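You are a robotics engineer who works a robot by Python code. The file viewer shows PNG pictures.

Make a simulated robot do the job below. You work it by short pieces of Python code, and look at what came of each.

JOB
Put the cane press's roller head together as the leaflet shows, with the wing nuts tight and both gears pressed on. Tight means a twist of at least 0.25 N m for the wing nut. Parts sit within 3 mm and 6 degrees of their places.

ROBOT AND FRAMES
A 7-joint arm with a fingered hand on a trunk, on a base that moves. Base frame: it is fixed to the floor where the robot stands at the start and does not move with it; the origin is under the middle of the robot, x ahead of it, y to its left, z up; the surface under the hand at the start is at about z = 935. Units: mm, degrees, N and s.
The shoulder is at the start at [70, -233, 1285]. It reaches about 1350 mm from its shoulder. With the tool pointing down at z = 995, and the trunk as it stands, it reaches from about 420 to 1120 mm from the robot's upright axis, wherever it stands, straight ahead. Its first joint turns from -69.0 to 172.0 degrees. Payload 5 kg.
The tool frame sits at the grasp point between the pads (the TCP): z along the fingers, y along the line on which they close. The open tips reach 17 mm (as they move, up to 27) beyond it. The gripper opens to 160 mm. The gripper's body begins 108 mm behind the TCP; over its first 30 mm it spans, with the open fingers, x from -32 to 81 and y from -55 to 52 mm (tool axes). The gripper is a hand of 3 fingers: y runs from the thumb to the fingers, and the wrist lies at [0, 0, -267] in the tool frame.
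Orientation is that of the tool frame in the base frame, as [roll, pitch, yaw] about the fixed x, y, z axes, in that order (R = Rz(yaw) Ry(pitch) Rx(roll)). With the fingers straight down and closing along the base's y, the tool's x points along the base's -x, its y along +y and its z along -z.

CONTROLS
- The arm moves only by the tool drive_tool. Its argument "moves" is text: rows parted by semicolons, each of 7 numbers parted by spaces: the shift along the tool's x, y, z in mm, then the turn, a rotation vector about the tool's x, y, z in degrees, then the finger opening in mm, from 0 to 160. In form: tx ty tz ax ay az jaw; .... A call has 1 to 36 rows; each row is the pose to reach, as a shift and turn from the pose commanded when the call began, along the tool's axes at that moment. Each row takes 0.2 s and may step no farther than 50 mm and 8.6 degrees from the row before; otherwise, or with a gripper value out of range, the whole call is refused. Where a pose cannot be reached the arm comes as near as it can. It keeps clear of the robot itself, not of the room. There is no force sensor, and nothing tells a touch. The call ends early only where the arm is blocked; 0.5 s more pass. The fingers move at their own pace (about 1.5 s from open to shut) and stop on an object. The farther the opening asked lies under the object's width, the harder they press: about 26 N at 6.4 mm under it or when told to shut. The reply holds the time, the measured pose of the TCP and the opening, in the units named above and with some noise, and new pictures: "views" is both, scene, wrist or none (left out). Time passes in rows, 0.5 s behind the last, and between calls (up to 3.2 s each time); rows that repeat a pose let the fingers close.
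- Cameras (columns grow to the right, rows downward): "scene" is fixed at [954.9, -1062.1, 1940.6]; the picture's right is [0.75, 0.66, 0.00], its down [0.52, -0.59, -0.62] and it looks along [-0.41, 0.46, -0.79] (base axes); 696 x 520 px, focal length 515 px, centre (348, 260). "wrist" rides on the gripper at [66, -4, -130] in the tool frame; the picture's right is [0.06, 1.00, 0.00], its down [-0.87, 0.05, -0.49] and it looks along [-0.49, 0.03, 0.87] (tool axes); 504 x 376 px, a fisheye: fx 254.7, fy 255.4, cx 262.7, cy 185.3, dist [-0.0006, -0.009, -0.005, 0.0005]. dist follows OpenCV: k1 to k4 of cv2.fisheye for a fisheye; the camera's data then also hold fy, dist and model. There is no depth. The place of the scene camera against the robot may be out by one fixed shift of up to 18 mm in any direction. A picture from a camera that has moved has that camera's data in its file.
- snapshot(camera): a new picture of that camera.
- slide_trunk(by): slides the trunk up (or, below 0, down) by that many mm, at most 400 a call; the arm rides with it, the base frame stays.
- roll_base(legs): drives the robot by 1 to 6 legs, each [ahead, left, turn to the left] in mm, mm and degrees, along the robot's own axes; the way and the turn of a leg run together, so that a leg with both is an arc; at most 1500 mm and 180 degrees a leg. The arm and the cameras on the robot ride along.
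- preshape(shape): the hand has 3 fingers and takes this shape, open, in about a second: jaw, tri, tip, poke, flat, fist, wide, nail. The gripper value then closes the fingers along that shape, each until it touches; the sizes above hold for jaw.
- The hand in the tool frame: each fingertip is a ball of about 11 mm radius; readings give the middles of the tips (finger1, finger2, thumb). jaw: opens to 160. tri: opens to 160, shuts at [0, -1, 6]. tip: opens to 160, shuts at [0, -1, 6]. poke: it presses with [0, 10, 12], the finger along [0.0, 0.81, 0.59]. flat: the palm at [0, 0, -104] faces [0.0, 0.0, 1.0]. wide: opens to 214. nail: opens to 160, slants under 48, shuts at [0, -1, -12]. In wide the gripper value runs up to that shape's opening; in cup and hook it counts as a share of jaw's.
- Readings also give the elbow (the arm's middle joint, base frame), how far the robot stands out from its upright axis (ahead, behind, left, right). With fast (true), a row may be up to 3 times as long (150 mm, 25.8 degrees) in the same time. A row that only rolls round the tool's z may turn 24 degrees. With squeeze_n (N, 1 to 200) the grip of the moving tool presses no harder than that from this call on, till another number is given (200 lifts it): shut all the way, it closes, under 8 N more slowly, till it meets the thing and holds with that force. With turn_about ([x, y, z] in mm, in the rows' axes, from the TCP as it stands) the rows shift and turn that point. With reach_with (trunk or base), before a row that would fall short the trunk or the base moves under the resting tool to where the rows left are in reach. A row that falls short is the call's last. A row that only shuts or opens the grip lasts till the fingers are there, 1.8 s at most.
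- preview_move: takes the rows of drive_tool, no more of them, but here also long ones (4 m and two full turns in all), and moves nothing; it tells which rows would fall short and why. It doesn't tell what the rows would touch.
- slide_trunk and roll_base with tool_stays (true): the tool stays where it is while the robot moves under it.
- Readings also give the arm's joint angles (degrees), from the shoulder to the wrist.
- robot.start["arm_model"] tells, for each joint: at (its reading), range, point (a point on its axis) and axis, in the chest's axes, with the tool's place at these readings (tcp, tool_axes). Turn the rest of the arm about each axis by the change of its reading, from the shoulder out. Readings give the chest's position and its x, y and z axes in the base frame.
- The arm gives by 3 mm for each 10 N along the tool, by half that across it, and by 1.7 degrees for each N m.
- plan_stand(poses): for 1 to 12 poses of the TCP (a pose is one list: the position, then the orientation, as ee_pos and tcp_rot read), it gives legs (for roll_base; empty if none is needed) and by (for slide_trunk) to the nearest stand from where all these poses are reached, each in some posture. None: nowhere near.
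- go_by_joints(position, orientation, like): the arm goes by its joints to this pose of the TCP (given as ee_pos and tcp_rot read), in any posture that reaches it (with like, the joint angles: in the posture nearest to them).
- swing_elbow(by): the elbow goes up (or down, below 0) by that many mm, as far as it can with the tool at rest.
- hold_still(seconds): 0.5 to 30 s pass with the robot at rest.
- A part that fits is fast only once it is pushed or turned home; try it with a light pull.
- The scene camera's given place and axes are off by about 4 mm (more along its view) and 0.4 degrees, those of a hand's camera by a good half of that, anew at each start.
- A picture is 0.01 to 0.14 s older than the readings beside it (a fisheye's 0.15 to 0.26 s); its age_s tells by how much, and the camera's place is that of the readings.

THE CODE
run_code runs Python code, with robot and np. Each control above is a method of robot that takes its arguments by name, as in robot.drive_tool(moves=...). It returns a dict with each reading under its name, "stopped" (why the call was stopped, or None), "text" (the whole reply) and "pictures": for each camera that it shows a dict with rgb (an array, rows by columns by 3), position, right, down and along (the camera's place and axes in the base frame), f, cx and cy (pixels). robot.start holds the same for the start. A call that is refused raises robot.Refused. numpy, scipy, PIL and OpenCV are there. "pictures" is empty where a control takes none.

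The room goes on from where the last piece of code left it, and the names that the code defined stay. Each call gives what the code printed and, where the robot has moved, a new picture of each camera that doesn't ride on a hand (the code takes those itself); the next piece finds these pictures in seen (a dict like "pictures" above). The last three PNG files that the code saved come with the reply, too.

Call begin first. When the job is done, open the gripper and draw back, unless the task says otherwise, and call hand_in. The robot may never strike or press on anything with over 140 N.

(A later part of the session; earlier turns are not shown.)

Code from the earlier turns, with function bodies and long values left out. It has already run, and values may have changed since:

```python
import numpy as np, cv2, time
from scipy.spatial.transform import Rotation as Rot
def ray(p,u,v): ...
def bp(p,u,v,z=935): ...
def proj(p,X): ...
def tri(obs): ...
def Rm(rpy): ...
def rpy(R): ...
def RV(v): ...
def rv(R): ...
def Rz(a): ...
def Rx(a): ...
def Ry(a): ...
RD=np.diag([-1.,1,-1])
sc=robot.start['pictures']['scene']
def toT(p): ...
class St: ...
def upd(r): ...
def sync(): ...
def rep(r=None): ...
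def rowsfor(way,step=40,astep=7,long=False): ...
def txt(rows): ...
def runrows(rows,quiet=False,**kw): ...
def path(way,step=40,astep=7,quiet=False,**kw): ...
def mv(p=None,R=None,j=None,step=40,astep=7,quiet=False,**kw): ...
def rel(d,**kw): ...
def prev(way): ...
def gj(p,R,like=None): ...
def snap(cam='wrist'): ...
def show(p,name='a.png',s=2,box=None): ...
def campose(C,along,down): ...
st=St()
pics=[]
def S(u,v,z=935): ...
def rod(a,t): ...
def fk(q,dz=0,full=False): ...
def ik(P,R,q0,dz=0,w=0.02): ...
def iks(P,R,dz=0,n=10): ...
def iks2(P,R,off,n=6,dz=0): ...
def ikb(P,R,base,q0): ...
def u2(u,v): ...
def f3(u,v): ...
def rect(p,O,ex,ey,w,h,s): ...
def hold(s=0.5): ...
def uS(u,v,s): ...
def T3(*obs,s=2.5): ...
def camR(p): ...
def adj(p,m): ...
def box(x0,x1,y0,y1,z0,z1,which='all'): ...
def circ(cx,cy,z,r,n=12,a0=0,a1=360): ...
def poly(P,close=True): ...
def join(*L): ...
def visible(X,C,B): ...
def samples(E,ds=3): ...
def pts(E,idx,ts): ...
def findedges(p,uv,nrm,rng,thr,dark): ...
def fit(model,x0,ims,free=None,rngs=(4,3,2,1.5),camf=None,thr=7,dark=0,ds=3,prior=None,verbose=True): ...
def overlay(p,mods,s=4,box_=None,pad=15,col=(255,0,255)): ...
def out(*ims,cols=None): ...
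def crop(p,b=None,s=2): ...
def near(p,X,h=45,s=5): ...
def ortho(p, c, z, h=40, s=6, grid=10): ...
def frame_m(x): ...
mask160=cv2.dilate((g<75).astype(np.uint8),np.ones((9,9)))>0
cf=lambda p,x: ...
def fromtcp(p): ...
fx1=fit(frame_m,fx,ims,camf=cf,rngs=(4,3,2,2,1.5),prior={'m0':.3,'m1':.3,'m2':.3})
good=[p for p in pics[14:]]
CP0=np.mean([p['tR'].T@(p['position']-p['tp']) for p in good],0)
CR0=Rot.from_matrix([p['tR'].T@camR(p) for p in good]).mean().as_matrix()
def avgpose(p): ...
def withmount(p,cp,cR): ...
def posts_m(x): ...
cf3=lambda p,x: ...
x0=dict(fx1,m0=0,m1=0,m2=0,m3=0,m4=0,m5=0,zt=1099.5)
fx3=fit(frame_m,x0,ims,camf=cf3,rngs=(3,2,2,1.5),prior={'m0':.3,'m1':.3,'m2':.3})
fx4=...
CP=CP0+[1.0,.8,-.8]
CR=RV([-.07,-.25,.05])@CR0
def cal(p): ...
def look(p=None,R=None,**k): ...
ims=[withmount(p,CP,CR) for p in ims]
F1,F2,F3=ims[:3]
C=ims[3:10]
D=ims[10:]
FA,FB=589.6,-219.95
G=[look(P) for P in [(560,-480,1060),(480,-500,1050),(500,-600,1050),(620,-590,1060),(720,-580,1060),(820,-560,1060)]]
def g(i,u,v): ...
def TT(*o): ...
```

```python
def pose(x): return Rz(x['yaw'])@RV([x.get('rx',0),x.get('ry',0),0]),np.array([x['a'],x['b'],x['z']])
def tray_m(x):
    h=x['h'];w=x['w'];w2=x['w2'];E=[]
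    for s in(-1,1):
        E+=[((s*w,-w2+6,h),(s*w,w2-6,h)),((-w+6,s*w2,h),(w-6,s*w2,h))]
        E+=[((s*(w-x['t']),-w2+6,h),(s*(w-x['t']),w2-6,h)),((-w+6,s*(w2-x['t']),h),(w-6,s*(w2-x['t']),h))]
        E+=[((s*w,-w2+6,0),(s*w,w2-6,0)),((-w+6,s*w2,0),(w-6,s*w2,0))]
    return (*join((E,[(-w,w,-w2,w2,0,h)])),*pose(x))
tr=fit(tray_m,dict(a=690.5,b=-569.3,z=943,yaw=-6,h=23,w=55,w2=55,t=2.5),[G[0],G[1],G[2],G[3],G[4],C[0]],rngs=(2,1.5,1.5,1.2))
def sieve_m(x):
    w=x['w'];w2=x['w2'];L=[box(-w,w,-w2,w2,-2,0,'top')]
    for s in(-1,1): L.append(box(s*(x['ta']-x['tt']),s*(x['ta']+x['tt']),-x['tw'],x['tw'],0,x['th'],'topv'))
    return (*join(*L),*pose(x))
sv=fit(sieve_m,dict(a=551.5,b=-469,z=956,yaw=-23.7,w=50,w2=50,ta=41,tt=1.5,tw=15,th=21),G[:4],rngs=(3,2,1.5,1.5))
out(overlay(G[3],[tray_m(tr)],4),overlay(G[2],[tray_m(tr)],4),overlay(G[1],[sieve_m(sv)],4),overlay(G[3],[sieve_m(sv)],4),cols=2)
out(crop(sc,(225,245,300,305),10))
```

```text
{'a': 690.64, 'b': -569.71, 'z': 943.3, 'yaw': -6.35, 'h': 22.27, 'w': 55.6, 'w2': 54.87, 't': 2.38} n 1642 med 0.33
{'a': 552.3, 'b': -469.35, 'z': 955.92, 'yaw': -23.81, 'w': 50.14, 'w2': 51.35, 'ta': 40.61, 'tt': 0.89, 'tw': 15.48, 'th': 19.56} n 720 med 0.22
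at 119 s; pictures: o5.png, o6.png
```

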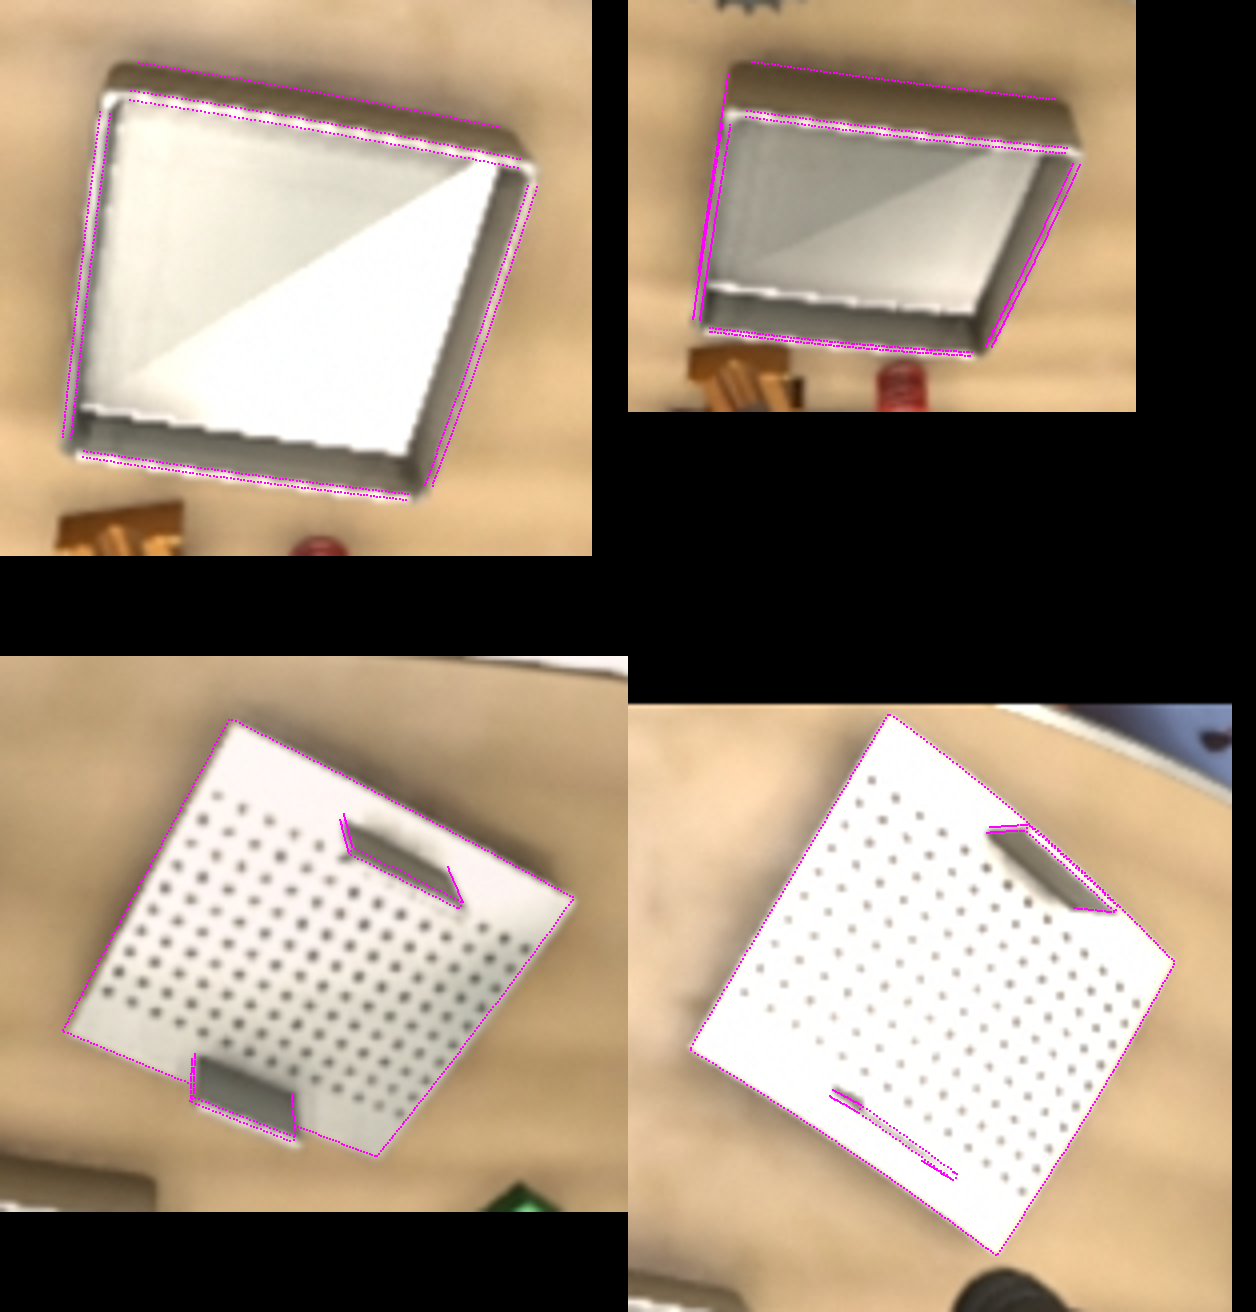

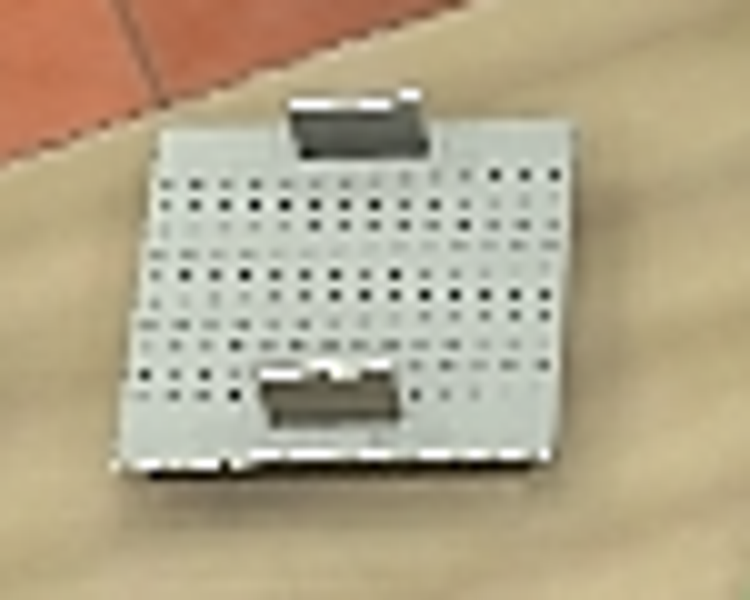

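```python
mv((720,-520,1200),Rz(45)@RD)
def grip(j,n=1,**kw):
    r=runrows([(st.cp.copy(),st.cR.copy(),j)]*n,quiet=True,**kw); print('open',r['opening'],'tips',r['fingertips']); return r
def shape(s):
    r=robot.preshape(shape=s); upd(r); st.jaw=160; print(s,r['opening'],r['fingertips'])
H=[];H2=[]
for s in ['jaw','tri','tip','nail']:
    shape(s)
    for j in ([130,110,85,60,45,30,15,0] if s=='jaw' else [80,50,30,15,0]):
        grip(j)
        if j in(30,):
            H.append(crop(look(),(100,60,420,376),2)); H2.append(crop(snap('scene'),(180,130,340,330),3))
out(*H,cols=2); out(*H2)
```

```text
t 121.9 p [ 716.89 -515.31 1204.5 ] err [-3.11  4.69  4.5 ] rerr [-0.14  0.   -0.1 ] open 160.0 q [1, 128, -68, 72, -33, 53, -26] stop None
jaw 160.0 [[14.2, 89.8, 5.4], [-14.8, 89.1, 6.0], [-0.9, -91.6, 5.9]]
open 127.8 tips [[14.8, 76.4, 5.8], [-15.2, 75.2, 6.3], [-0.8, -77.2, 5.0]]
open 108.6 tips [[14.2, 62.8, 6.4], [-15.0, 63.0, 5.6], [0.3, -66.1, 5.6]]
open 84.3 tips [[15.1, 53.1, 6.7], [-15.3, 52.8, 6.8], [-0.1, -53.9, 5.1]]
open 60.0 tips [[14.9, 39.8, 6.2], [-15.2, 40.5, 6.0], [-0.8, -42.2, 5.2]]
open 45.5 tips [[15.2, 33.4, 6.0], [-14.3, 33.4, 5.5], [-0.5, -34.7, 4.6]]
open 28.6 tips [[15.7, 24.5, 6.7], [-14.5, 24.8, 6.9], [0.3, -26.9, 5.4]]
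open 15.3 tips [[14.0, 16.4, 5.3], [-15.1, 16.4, 4.8], [0.9, -17.5, 1.9]]
open 0.0 tips [[14.8, 4.1, 5.2], [-15.2, 5.2, 5.4], [0.4, -5.3, 3.1]]
tri 159.9 [[14.3, 87.2, 8.2], [-14.4, 87.3, 7.8], [0.0, -87.0, 6.7]]
open 80.5 tips [[15.2, 50.9, 5.5], [-14.8, 49.8, 6.3], [0.0, -53.7, 4.4]]
open 49.0 tips [[15.4, 35.7, 6.2], [-15.6, 34.3, 5.6], [-0.4, -36.5, 5.6]]
open 27.3 tips [[14.7, 22.1, 4.7], [-14.9, 22.4, 4.6], [0.6, -22.8, 4.4]]
open 13.8 tips [[15.4, 16.1, 5.2], [-14.9, 16.3, 5.5], [0.1, -13.7, 3.2]]
open 0.1 tips [[14.6, 3.7, 4.7], [-14.7, 4.3, 4.7], [-0.3, -5.0, 2.6]]
tip 159.1 [[15.7, 81.8, 9.6], [-14.5, 81.1, 9.8], [0.0, -87.9, 7.4]]
open 77.5 tips [[15.3, 48.2, 5.9], [-14.6, 48.9, 5.9], [0.0, -50.7, 5.1]]
open 48.8 tips [[15.2, 36.0, 7.0], [-15.4, 36.0, 6.4], [0.3, -35.6, 4.8]]
open 30.2 tips [[15.0, 24.8, 5.9], [-15.0, 25.7, 5.2], [-0.2, -26.0, 4.8]]
open 14.5 tips [[15.3, 16.3, 6.4], [-16.0, 16.2, 5.7], [-0.6, -18.7, 3.6]]
open 0.2 tips [[14.6, 3.9, 3.7], [-14.8, 3.9, 4.5], [0.5, -5.0, 3.4]]
nail 160.0 [[15.1, 87.2, 8.0], [-15.5, 86.4, 8.2], [0.1, -88.4, 6.9]]
open 79.4 tips [[15.6, 50.4, 5.8], [-14.5, 49.8, 6.4], [0.0, -51.6, 5.4]]
open 50.0 tips [[14.6, 34.9, -10.4], [-15.3, 35.6, -10.1], [-0.1, -36.0, -11.5]]
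open 28.6 tips [[15.5, 25.2, -11.6], [-14.8, 25.6, -11.9], [0.5, -26.0, -13.3]]
open 14.8 tips [[15.1, 16.9, -12.0], [-15.0, 17.3, -12.2], [-0.1, -18.9, -13.9]]
open 0.0 tips [[14.4, 5.2, -14.2], [-14.9, 5.0, -14.5], [0.8, -4.8, -17.0]]
at 160 s; pictures: scene, o7.png, o8.png
```

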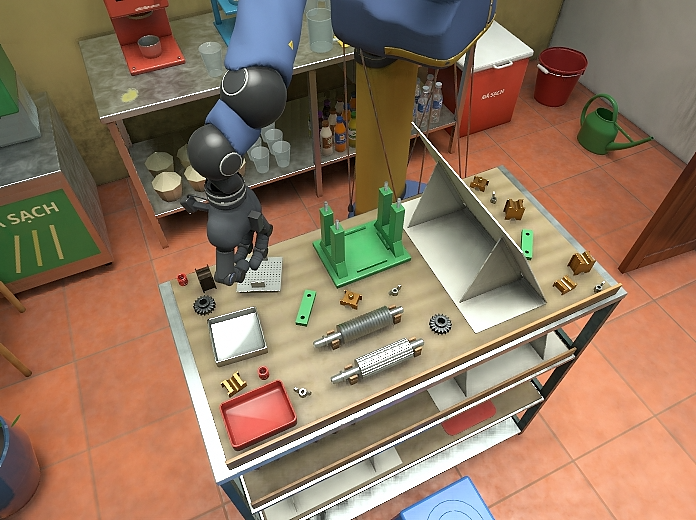

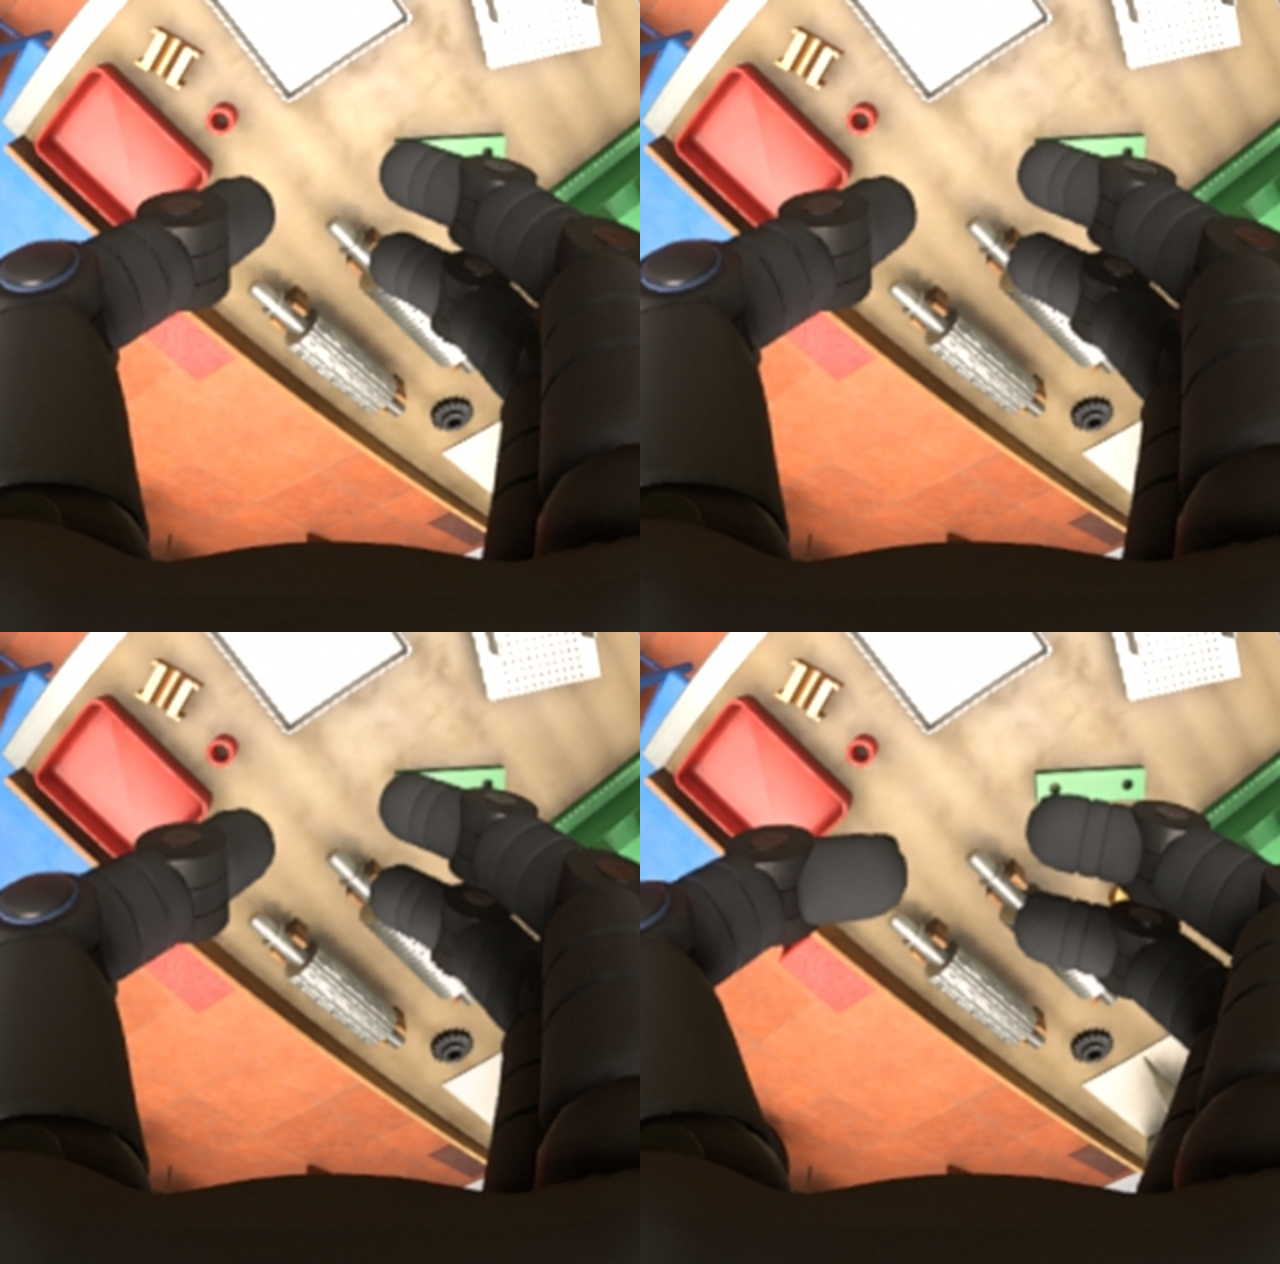

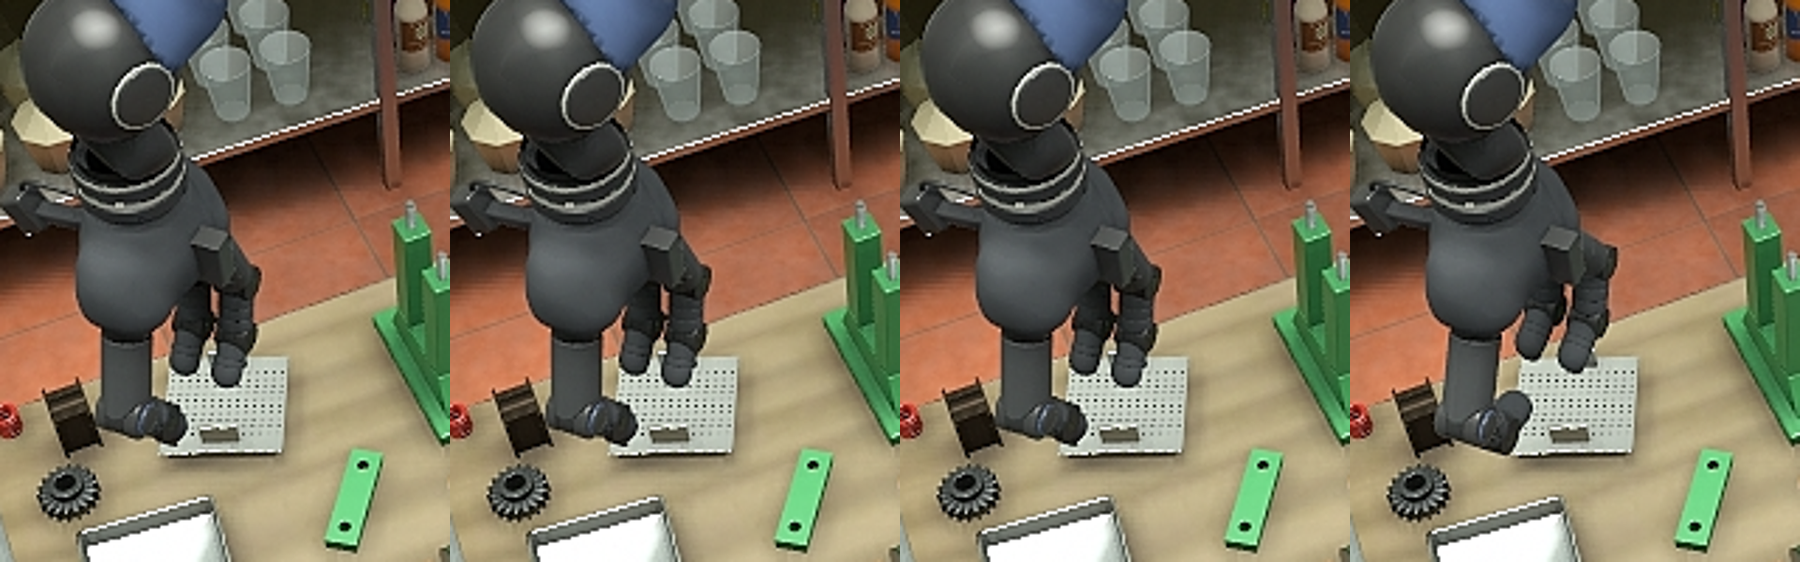

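```python
import datetime
st.off=np.array([-1.5,2.5,2.5]); st.offR=np.eye(3)
def go(P=None,R=None,j=None,quiet=True,**k):
    if P is not None: st.gp=np.array(P,float)
    if R is not None: st.gR=R
    return mv(st.gp-st.off,st.offR.T@st.gR,j,quiet=quiet,**k)
def gorel(d,**k): return go(st.gp+np.array(d,float),**k)
def fix(gain=1.0):
    p=look(); t,R=p['T']; st.off=st.off+gain*(t-st.cp-st.off); st.offR=RV(rv(st.offR)+.5*gain*(rv(R@st.cR.T)-rv(st.offR)))
    print('fix off',st.off,rv(st.offR)); return p
def where():
    p=look(); t,R=p['T']; print('at',t,'dev',t-st.gp,'rdev',rv(R@st.gR.T),'open',st.open,'q',np.round(st.r['joint angles']).astype(int).tolist()); return p
shape('jaw')
Rg0=Rx(-7)@Rz(90)@RD
Rt=Rz(tr['yaw'])
off_tray=np.array([0,10,17.])-Rg0@[0,-.6,5.7]   # TCP in tray frame
Pg=np.array([tr['a'],tr['b'],943])+Rt@off_tray
go(Pg+[0,0,110],Rt@Rg0,135); go(Pg+[0,0,35]); p=fix(); go(); p=where()
out(overlay(p,[tray_m(tr)],2.5,(0,0,504,376)))
```

```text
jaw 159.9 [[15.9, 87.2, 8.5], [-15.0, 88.1, 8.0], [0.1, -87.0, 7.0]]
fix off [-1.42  1.66  1.19] [-0.02 -0.02 -0.09]
at [ 691.16 -558.49 1001.34] dev [-0.07  0.53  0.68] rdev [-0.06 -0.05 -0.17] open 132.7 q [-8, 117, -72, 74, -16, 37, -54]
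at 165 s; pictures: scene, o9.png
```

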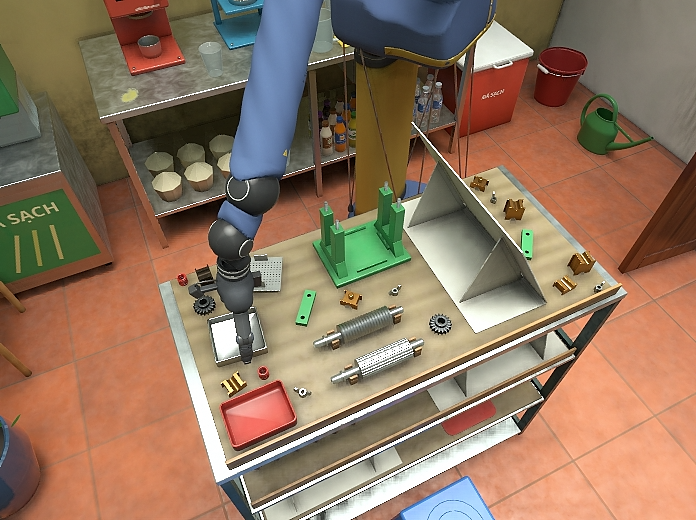

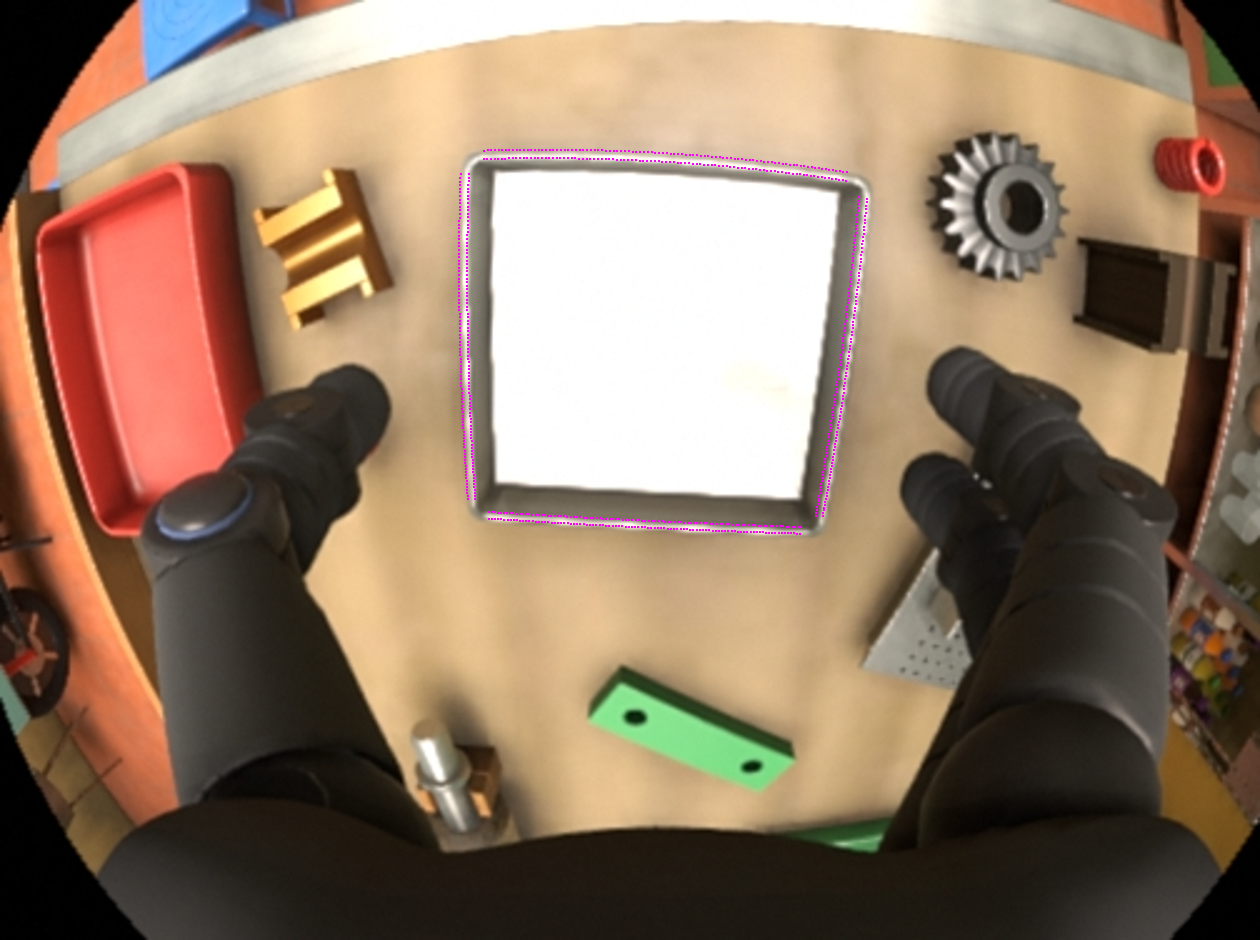

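```python
go(None,None,126); go(Pg,step=15); p=where()
grip(0,squeeze_n=18); p=where()
gorel([0,0,40],step=10); p=where()
def inhand(model,x,p,free=('a','b','z','yaw','rx','ry'),rngs=(4,3,2,1.5),dark=70,**k):
    y=dict(rx=0,ry=0); y.update(x); return fit(model,y,p if isinstance(p,list) else [p],free,rngs=rngs,dark=dark,**k)
t2=inhand(tray_m,dict(tr,z=983),p)
out(overlay(p,[tray_m(t2)],2.5,(0,0,504,376)))
```

```text
at [ 689.98 -559.    967.71] dev [-1.25  0.01  2.05] rdev [-0.02 -0.05 -0.15] open 123.5 q [-9, 115, -71, 73, -16, 35, -54]
open 106.3 tips [[14.3, 63.3, 6.8], [-14.8, 63.2, 6.7], [-0.4, -65.7, 4.7]]
at [ 689.82 -558.92  968.05] dev [-1.41  0.1   2.4 ] rdev [-0.03 -0.15 -0.14] open 105.6 q [-9, 115, -71, 73, -16, 35, -54]
at [ 691.41 -559.46 1007.32] dev [ 0.19 -0.44  1.66] rdev [-0.   -0.07 -0.16] open 105.2 q [-8, 118, -72, 74, -16, 37, -54]
{'a': 691.21, 'b': -569.88, 'z': 983.17, 'yaw': -6.27, 'rx': 0.38, 'ry': 0.41} n 249 med 0.3
at 171 s; pictures: scene, o10.png
```

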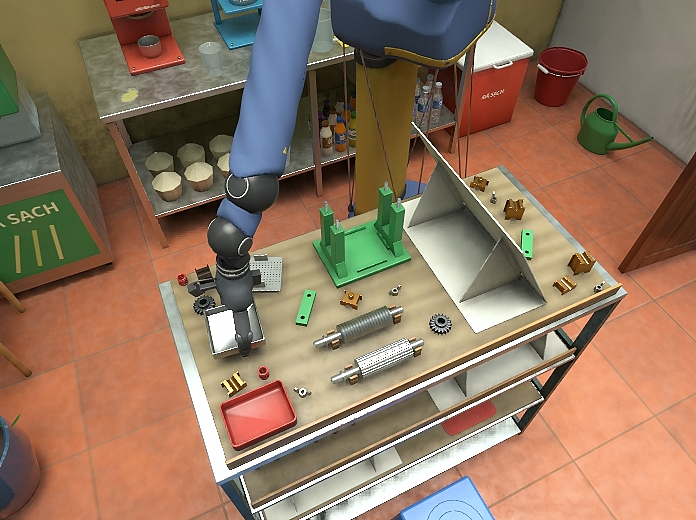

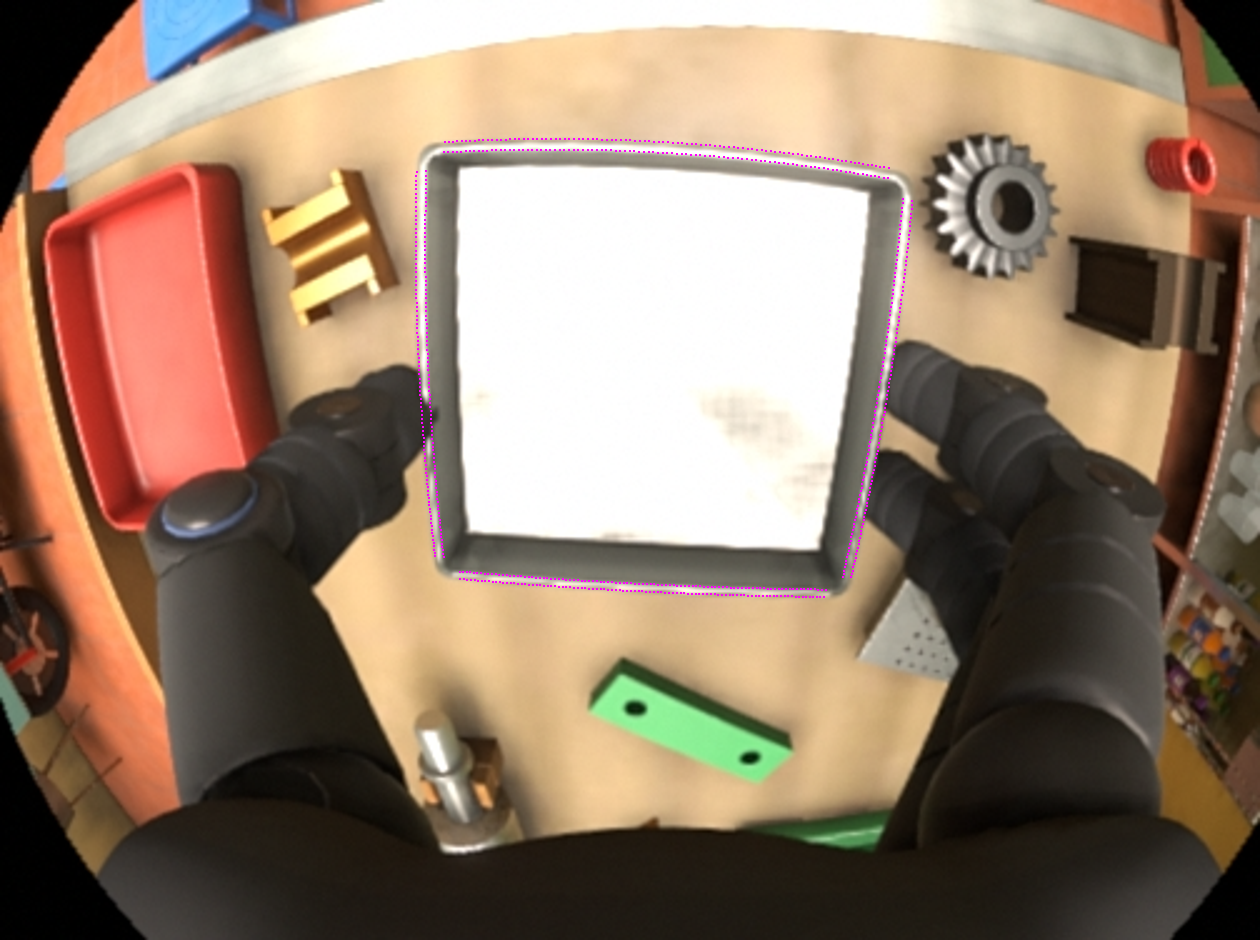

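```python
def setheld(x,p):
    R,t=pose(x); tt,tR=p['T']; st.hR=tR.T@R; st.hp=tR.T@(t-tt); print('held at',st.hp,rpy(st.hR))
def toolfor(P,R=np.eye(3)):
    tR=R@st.hR.T; return np.array(P,float)-tR@st.hp,tR
def put(P,R=np.eye(3),**k): return go(*toolfor(P,R),**k)
def heldx(x,p):
    tt,tR=p['T'];R=tR@st.hR;t=tt+tR@st.hp;y=dict(x);yaw=np.degrees(np.arctan2(R[1,0],R[0,0]));w=rv(Rz(-yaw)@R)
    y.update(a=t[0],b=t[1],z=t[2],yaw=yaw+w[2],rx=w[0],ry=w[1]);return y
FX=dict(fx4,a=FA,b=FB,yaw=-.05,zt=1101)
def framefit(p,free=('a','b','zt','yaw'),**k): return fit(posts_m,FX,p if isinstance(p,list) else [p],free,rngs=(3,2,1.5),dark=45,**k)
setheld(t2,p)
put((691,-560,1150),Rz(-6)); put((FA,FB,1150)); p=fix(); put((FA,FB,1140)); p=where()
t3=inhand(tray_m,heldx(tr,p),p)
out(overlay(p,[tray_m(t3),frame_m(dict(fx3,**FX))],2.5,(0,0,504,376)))
```

```text
held at [ 7.36 -0.95 25.23] [-172.63   -0.45  -90.29]
fix off [-3.13  0.25  1.65] [-0.05  0.09 -0.18]
at [ 588.72 -208.22 1164.37] dev [0.23 1.2  0.3 ] rdev [-0.15 -0.14  0.33] open 105.0 q [20, 138, -55, 123, -50, 18, -48]
{'a': 590.3, 'b': -218.6, 'z': 1140.08, 'yaw': 0.17, 'rx': 0.03, 'ry': -0.15} n 242 med 0.27
at 178 s; pictures: scene, o11.png
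```

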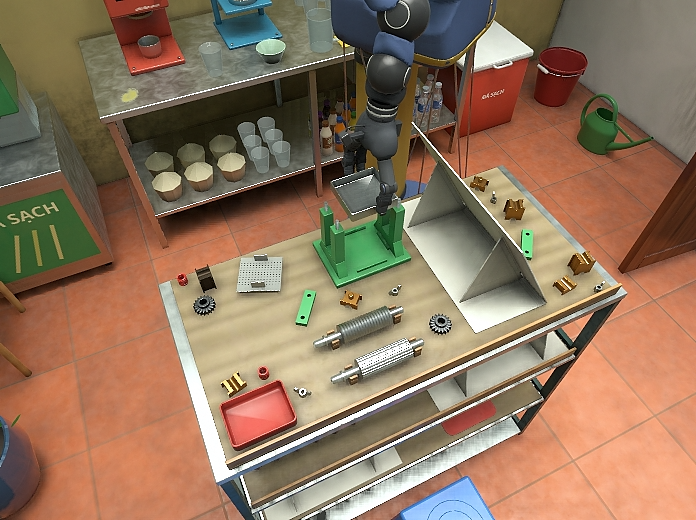

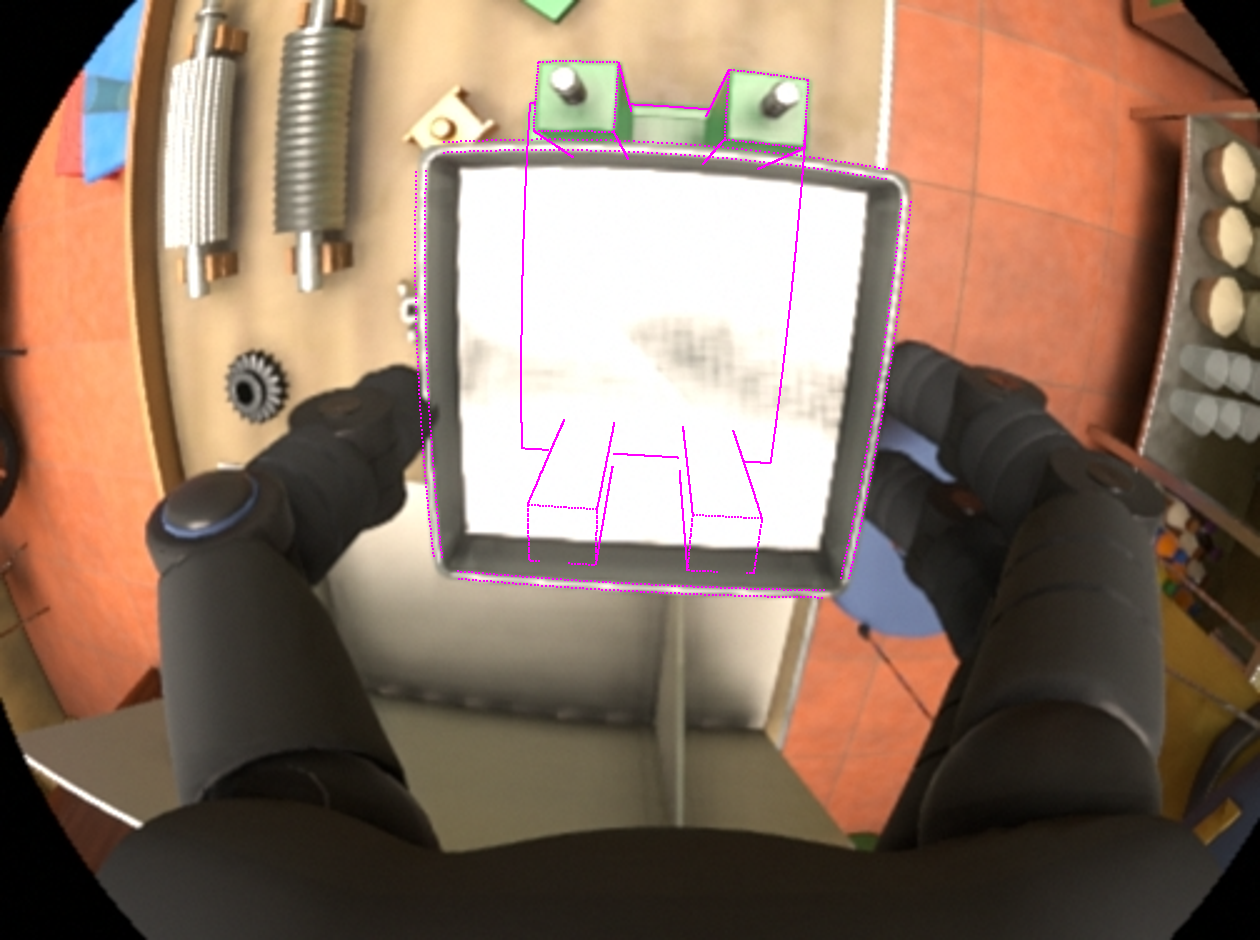

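```python
put((FA,FB,1060),step=20); p=fix(); put((FA,FB,1010),step=15); p=where(); s1=snap('scene')
put((FA,FB,978),step=8); p=fix(); put((FA,FB,975)); p=where()
t3=inhand(tray_m,heldx(tr,p),p)
out(overlay(p,[tray_m(t3),frame_m(dict(fx3,**FX))],2.5,(0,0,504,376)))
out(crop(s1,(300,120,440,300),5),crop(snap('scene'),(300,120,440,300),5))
```

```text
fix off [-1.46  0.62  0.91] [-0.11  0.01 -0.01]
at [ 587.78 -208.2  1034.77] dev [-0.71  1.21  0.71] rdev [-0.03 -0.11 -0.1 ] open 104.9 q [18, 127, -61, 122, -46, 6, -47]
fix off [-2.07  1.36  1.68] [-0.11 -0.02 -0.07]
at [ 588.43 -209.    999.56] dev [-0.07  0.41  0.49] rdev [ 0.04 -0.04 -0.1 ] open 104.9 q [17, 124, -62, 121, -44, 3, -47]
{'a': 589.74, 'b': -219.14, 'z': 975.04, 'yaw': -0.11, 'rx': 0.8, 'ry': -0.12} n 213 med 0.28
at 184 s; pictures: scene, o12.png, o13.png
```

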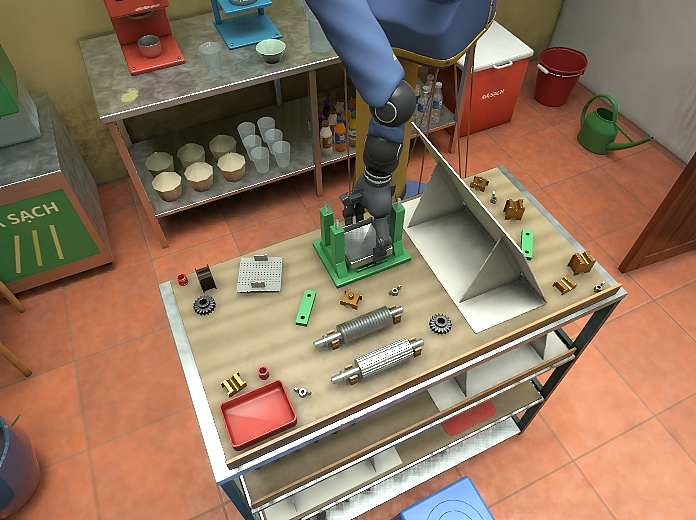

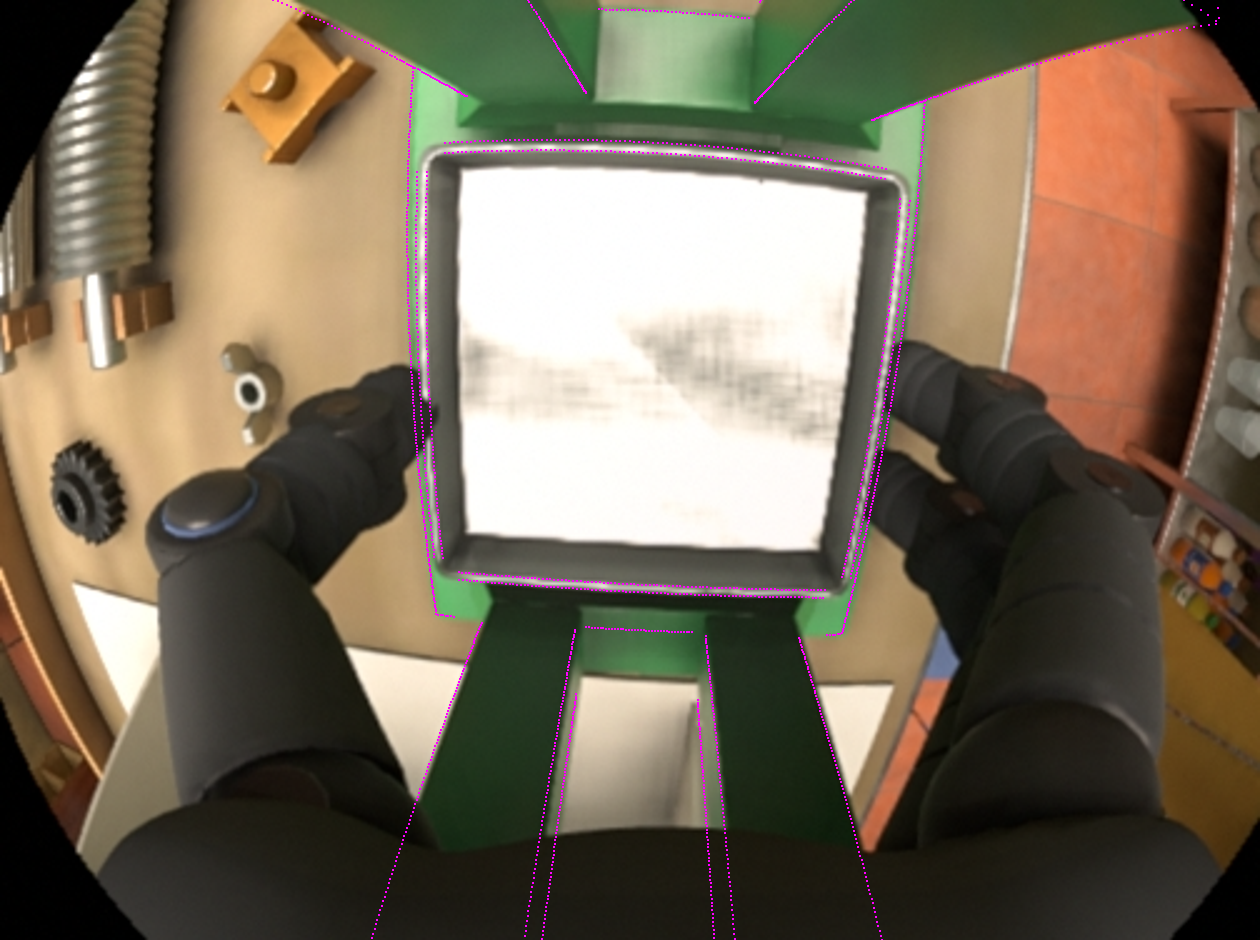

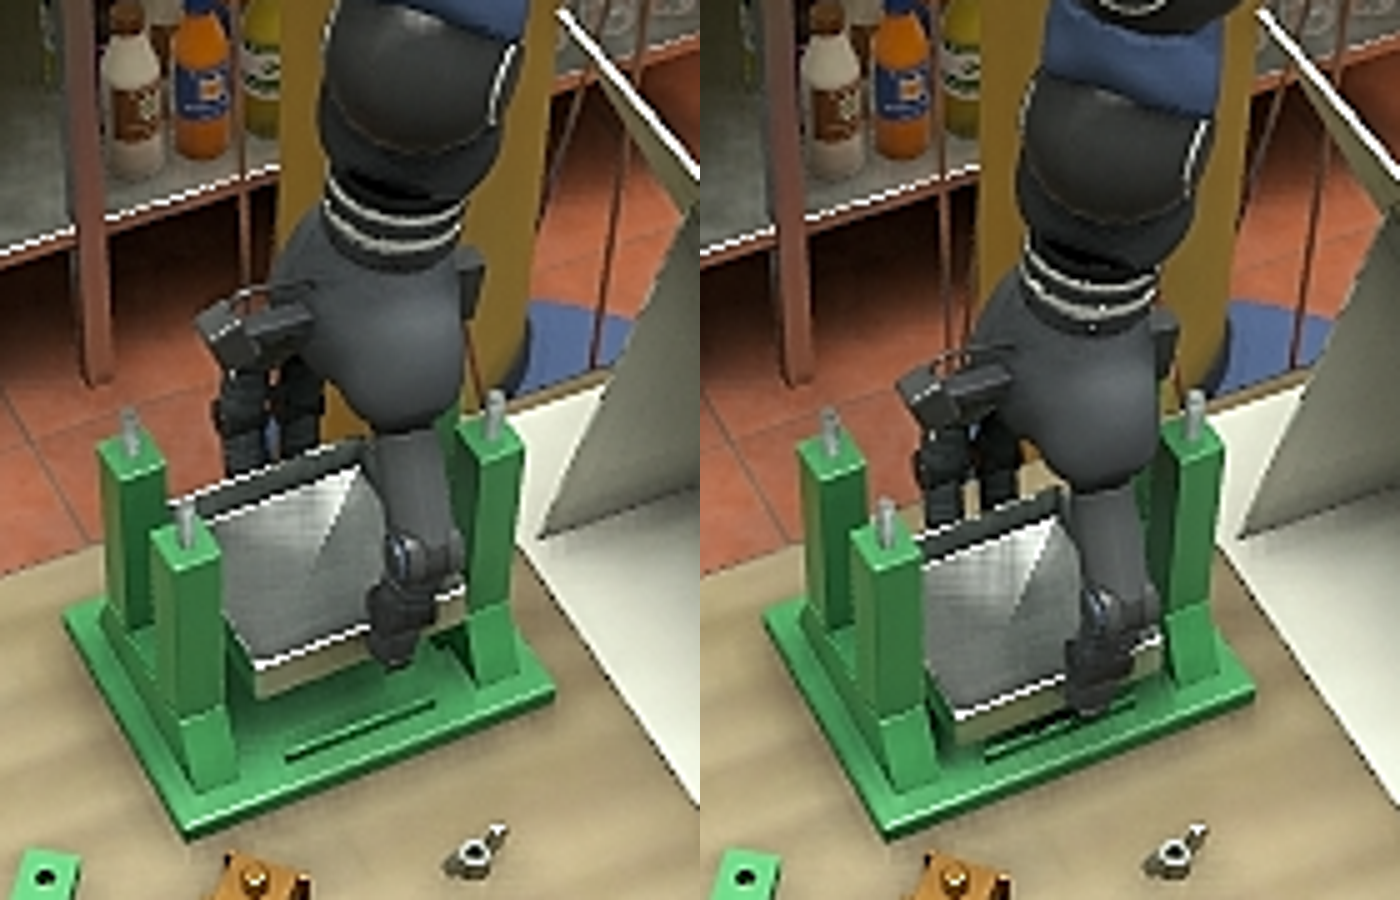

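```python
for z in (964,960,957.5):
    put((FA,FB-.6,z),step=4); p=where(); t3=inhand(tray_m,heldx(tr,p),p); R,t=pose(t3); print('  inhand',p['T'][1].T@(t-p['T'][0]))
out(crop(snap('scene'),(300,160,440,300),6))
```

```text
at [ 588.16 -208.39  988.27] dev [-0.33  1.62  0.2 ] rdev [-0.05  0.   -0.09] open 104.9 q [17, 123, -63, 121, -44, 2, -47]
{'a': 589.26, 'b': -218.71, 'z': 963.98, 'yaw': -0.07, 'rx': 0.34, 'ry': -0.16} n 197 med 0.23
  inhand [ 7.09 -0.96 25.42]
at [ 587.94 -209.67  985.52] dev [-0.55  0.34  1.45] rdev [-0.07  0.23  0.06] open 104.9 q [16, 123, -63, 120, -44, 2, -47]
{'a': 589.02, 'b': -220.07, 'z': 961.69, 'yaw': -0.09, 'rx': 0.1, 'ry': 1.31} n 178 med 0.17
  inhand [ 7.23 -1.   24.98]
at [ 587.91 -209.94  985.13] dev [-0.58  0.07  3.56] rdev [-0.05  0.22  0.06] open 104.7 q [16, 122, -63, 120, -44, 2, -47]
{'a': 589.0, 'b': -220.29, 'z': 961.55, 'yaw': -0.07, 'rx': 0.02, 'ry': 1.09} n 181 med 0.2
  inhand [ 7.21 -1.01 24.72]
at 188 s; pictures: scene, o14.png
```

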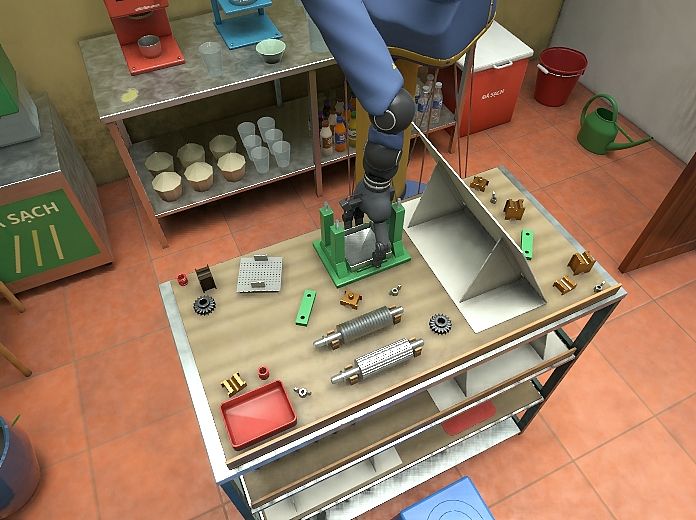

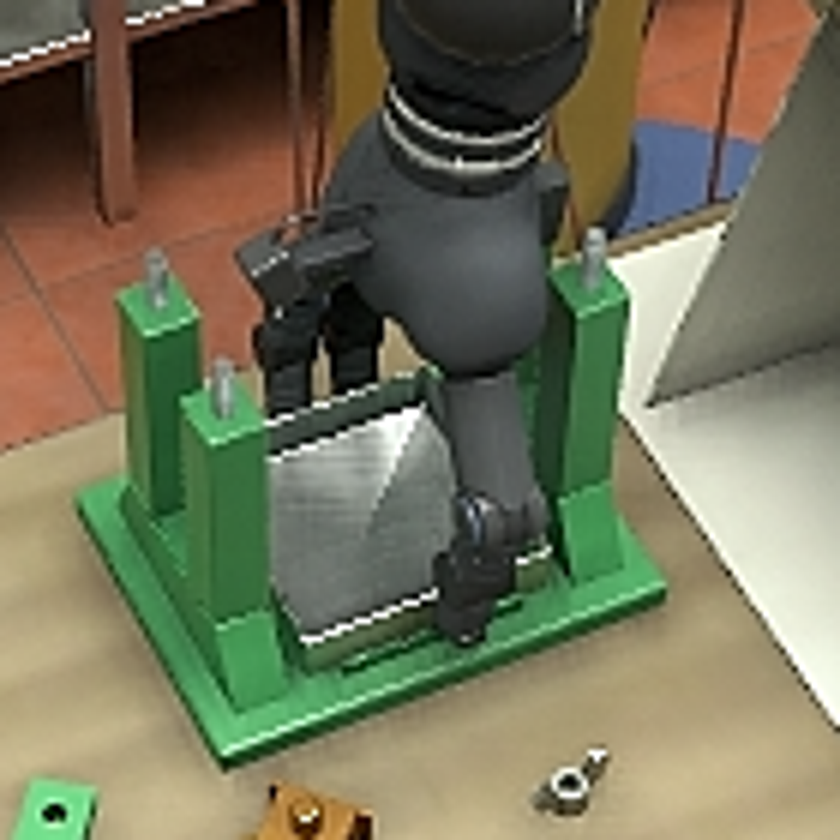

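```python
for z in (965,960,957.5):
    put((FA+1.1,FB-.5,z),step=4); p=where(); t3=inhand(tray_m,heldx(tr,p),p); R,t=pose(t3); print('  inhand',p['T'][1].T@(t-p['T'][0]))
out(overlay(p,[frame_m(dict(fx3,**FX))],3,(100,0,440,300)))
```

```text
at [ 588.58 -210.59  988.93] dev [-1.01 -0.68 -0.14] rdev [-0.07  0.45  0.04] open 104.8 q [16, 123, -63, 120, -44, 3, -47]
{'a': 589.17, 'b': -220.89, 'z': 964.5, 'yaw': 0.07, 'rx': 0.35, 'ry': 0.45} n 212 med 0.27
  inhand [ 7.04 -0.61 25.56]
at [ 588.99 -209.72  985.47] dev [-0.61  0.2   1.4 ] rdev [-0.07  0.32  0.08] open 104.8 q [16, 123, -63, 120, -44, 3, -47]
{'a': 589.48, 'b': -219.87, 'z': 961.61, 'yaw': -0.08, 'rx': 0.67, 'ry': 1.93} n 196 med 0.25
  inhand [ 6.98 -0.45 24.98]
at [ 589.06 -209.89  984.97] dev [-0.54  0.02  3.4 ] rdev [-0.07  0.32  0.08] open 104.8 q [16, 122, -63, 120, -44, 3, -47]
{'a': 589.56, 'b': -220.22, 'z': 961.36, 'yaw': -0.03, 'rx': 0.06, 'ry': 1.3} n 180 med 0.19
  inhand [ 7.18 -0.47 24.76]
at 191 s; pictures: scene, o15.png
```

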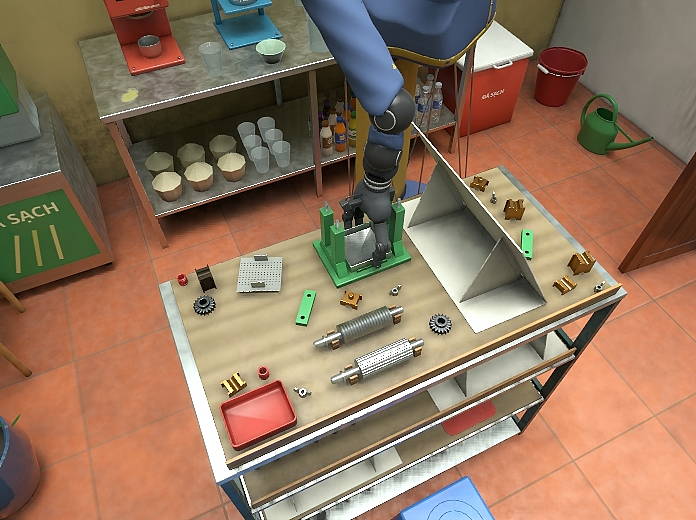

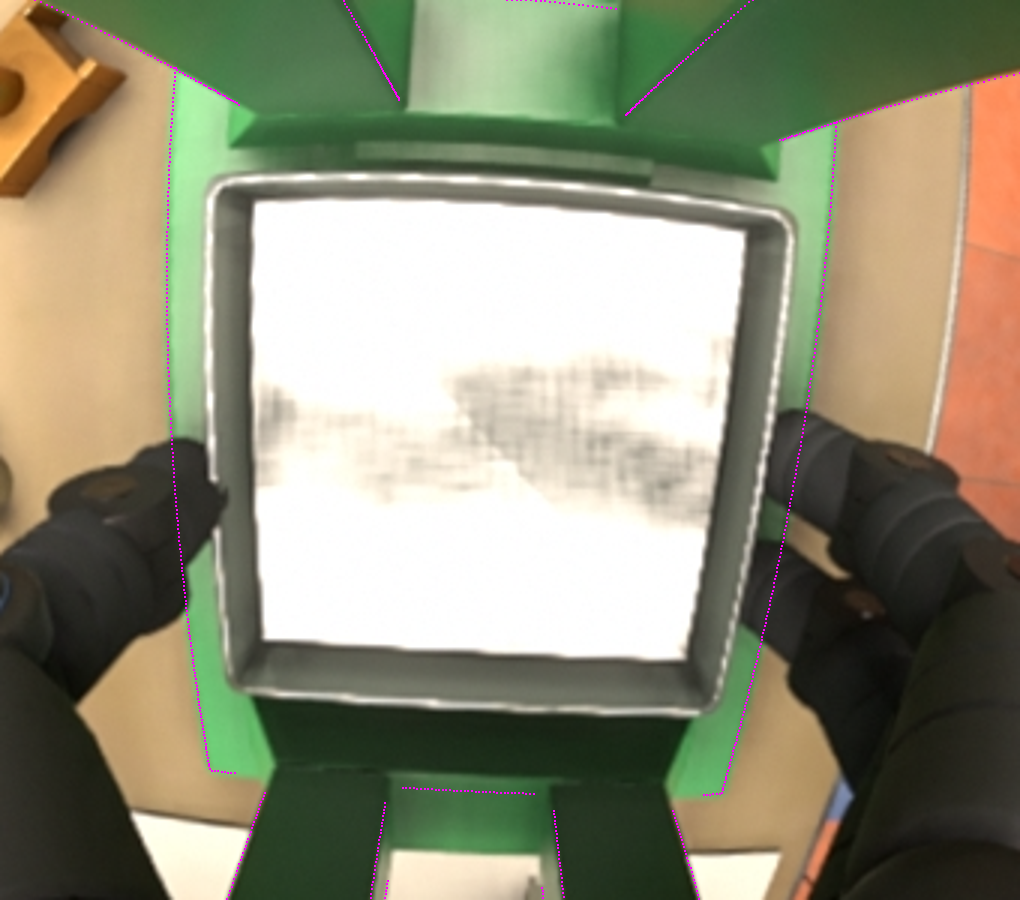

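```python
put((FA+.3,FB-.3,960.5),step=4); grip(126); p0=where()
gorel([0,0,60],step=12); p1=look(); gorel([0,0,110],j=140); p2=look()
p3=look((500,-250,1180),RD,j=160); p4=look((480,-300,1120),Ry(-20)@Rz(20)@RD)
t4=inhand(tray_m,dict(tr,a=FA,b=FB,z=960,yaw=0),[p0,p1,p2,p3],free=('a','b','z','yaw','rx','ry','w','w2'))
out(near(p3,(FA,FB,965),70,6),near(p4,(FA,FB,965),70,6),near(p2,(FA,FB,965),70,6),crop(snap('scene'),(320,215,404,299),10),cols=2)
```

```text
open 124.5 tips [[15.0, 73.3, 6.3], [-14.6, 72.8, 5.7], [0.2, -75.3, 4.9]]
at [ 589.88 -210.43  985.82] dev [ 1.09 -0.71  1.25] rdev [-0.05  0.02  0.09] open 124.5 q [17, 123, -63, 120, -44, 2, -47]
{'a': 589.59, 'b': -219.74, 'z': 960.84, 'yaw': 0.02, 'rx': 0.09, 'ry': -1.36, 'w': 55.56, 'w2': 54.66} n 975 med 0.34
at 204 s; pictures: scene, o16.png
```

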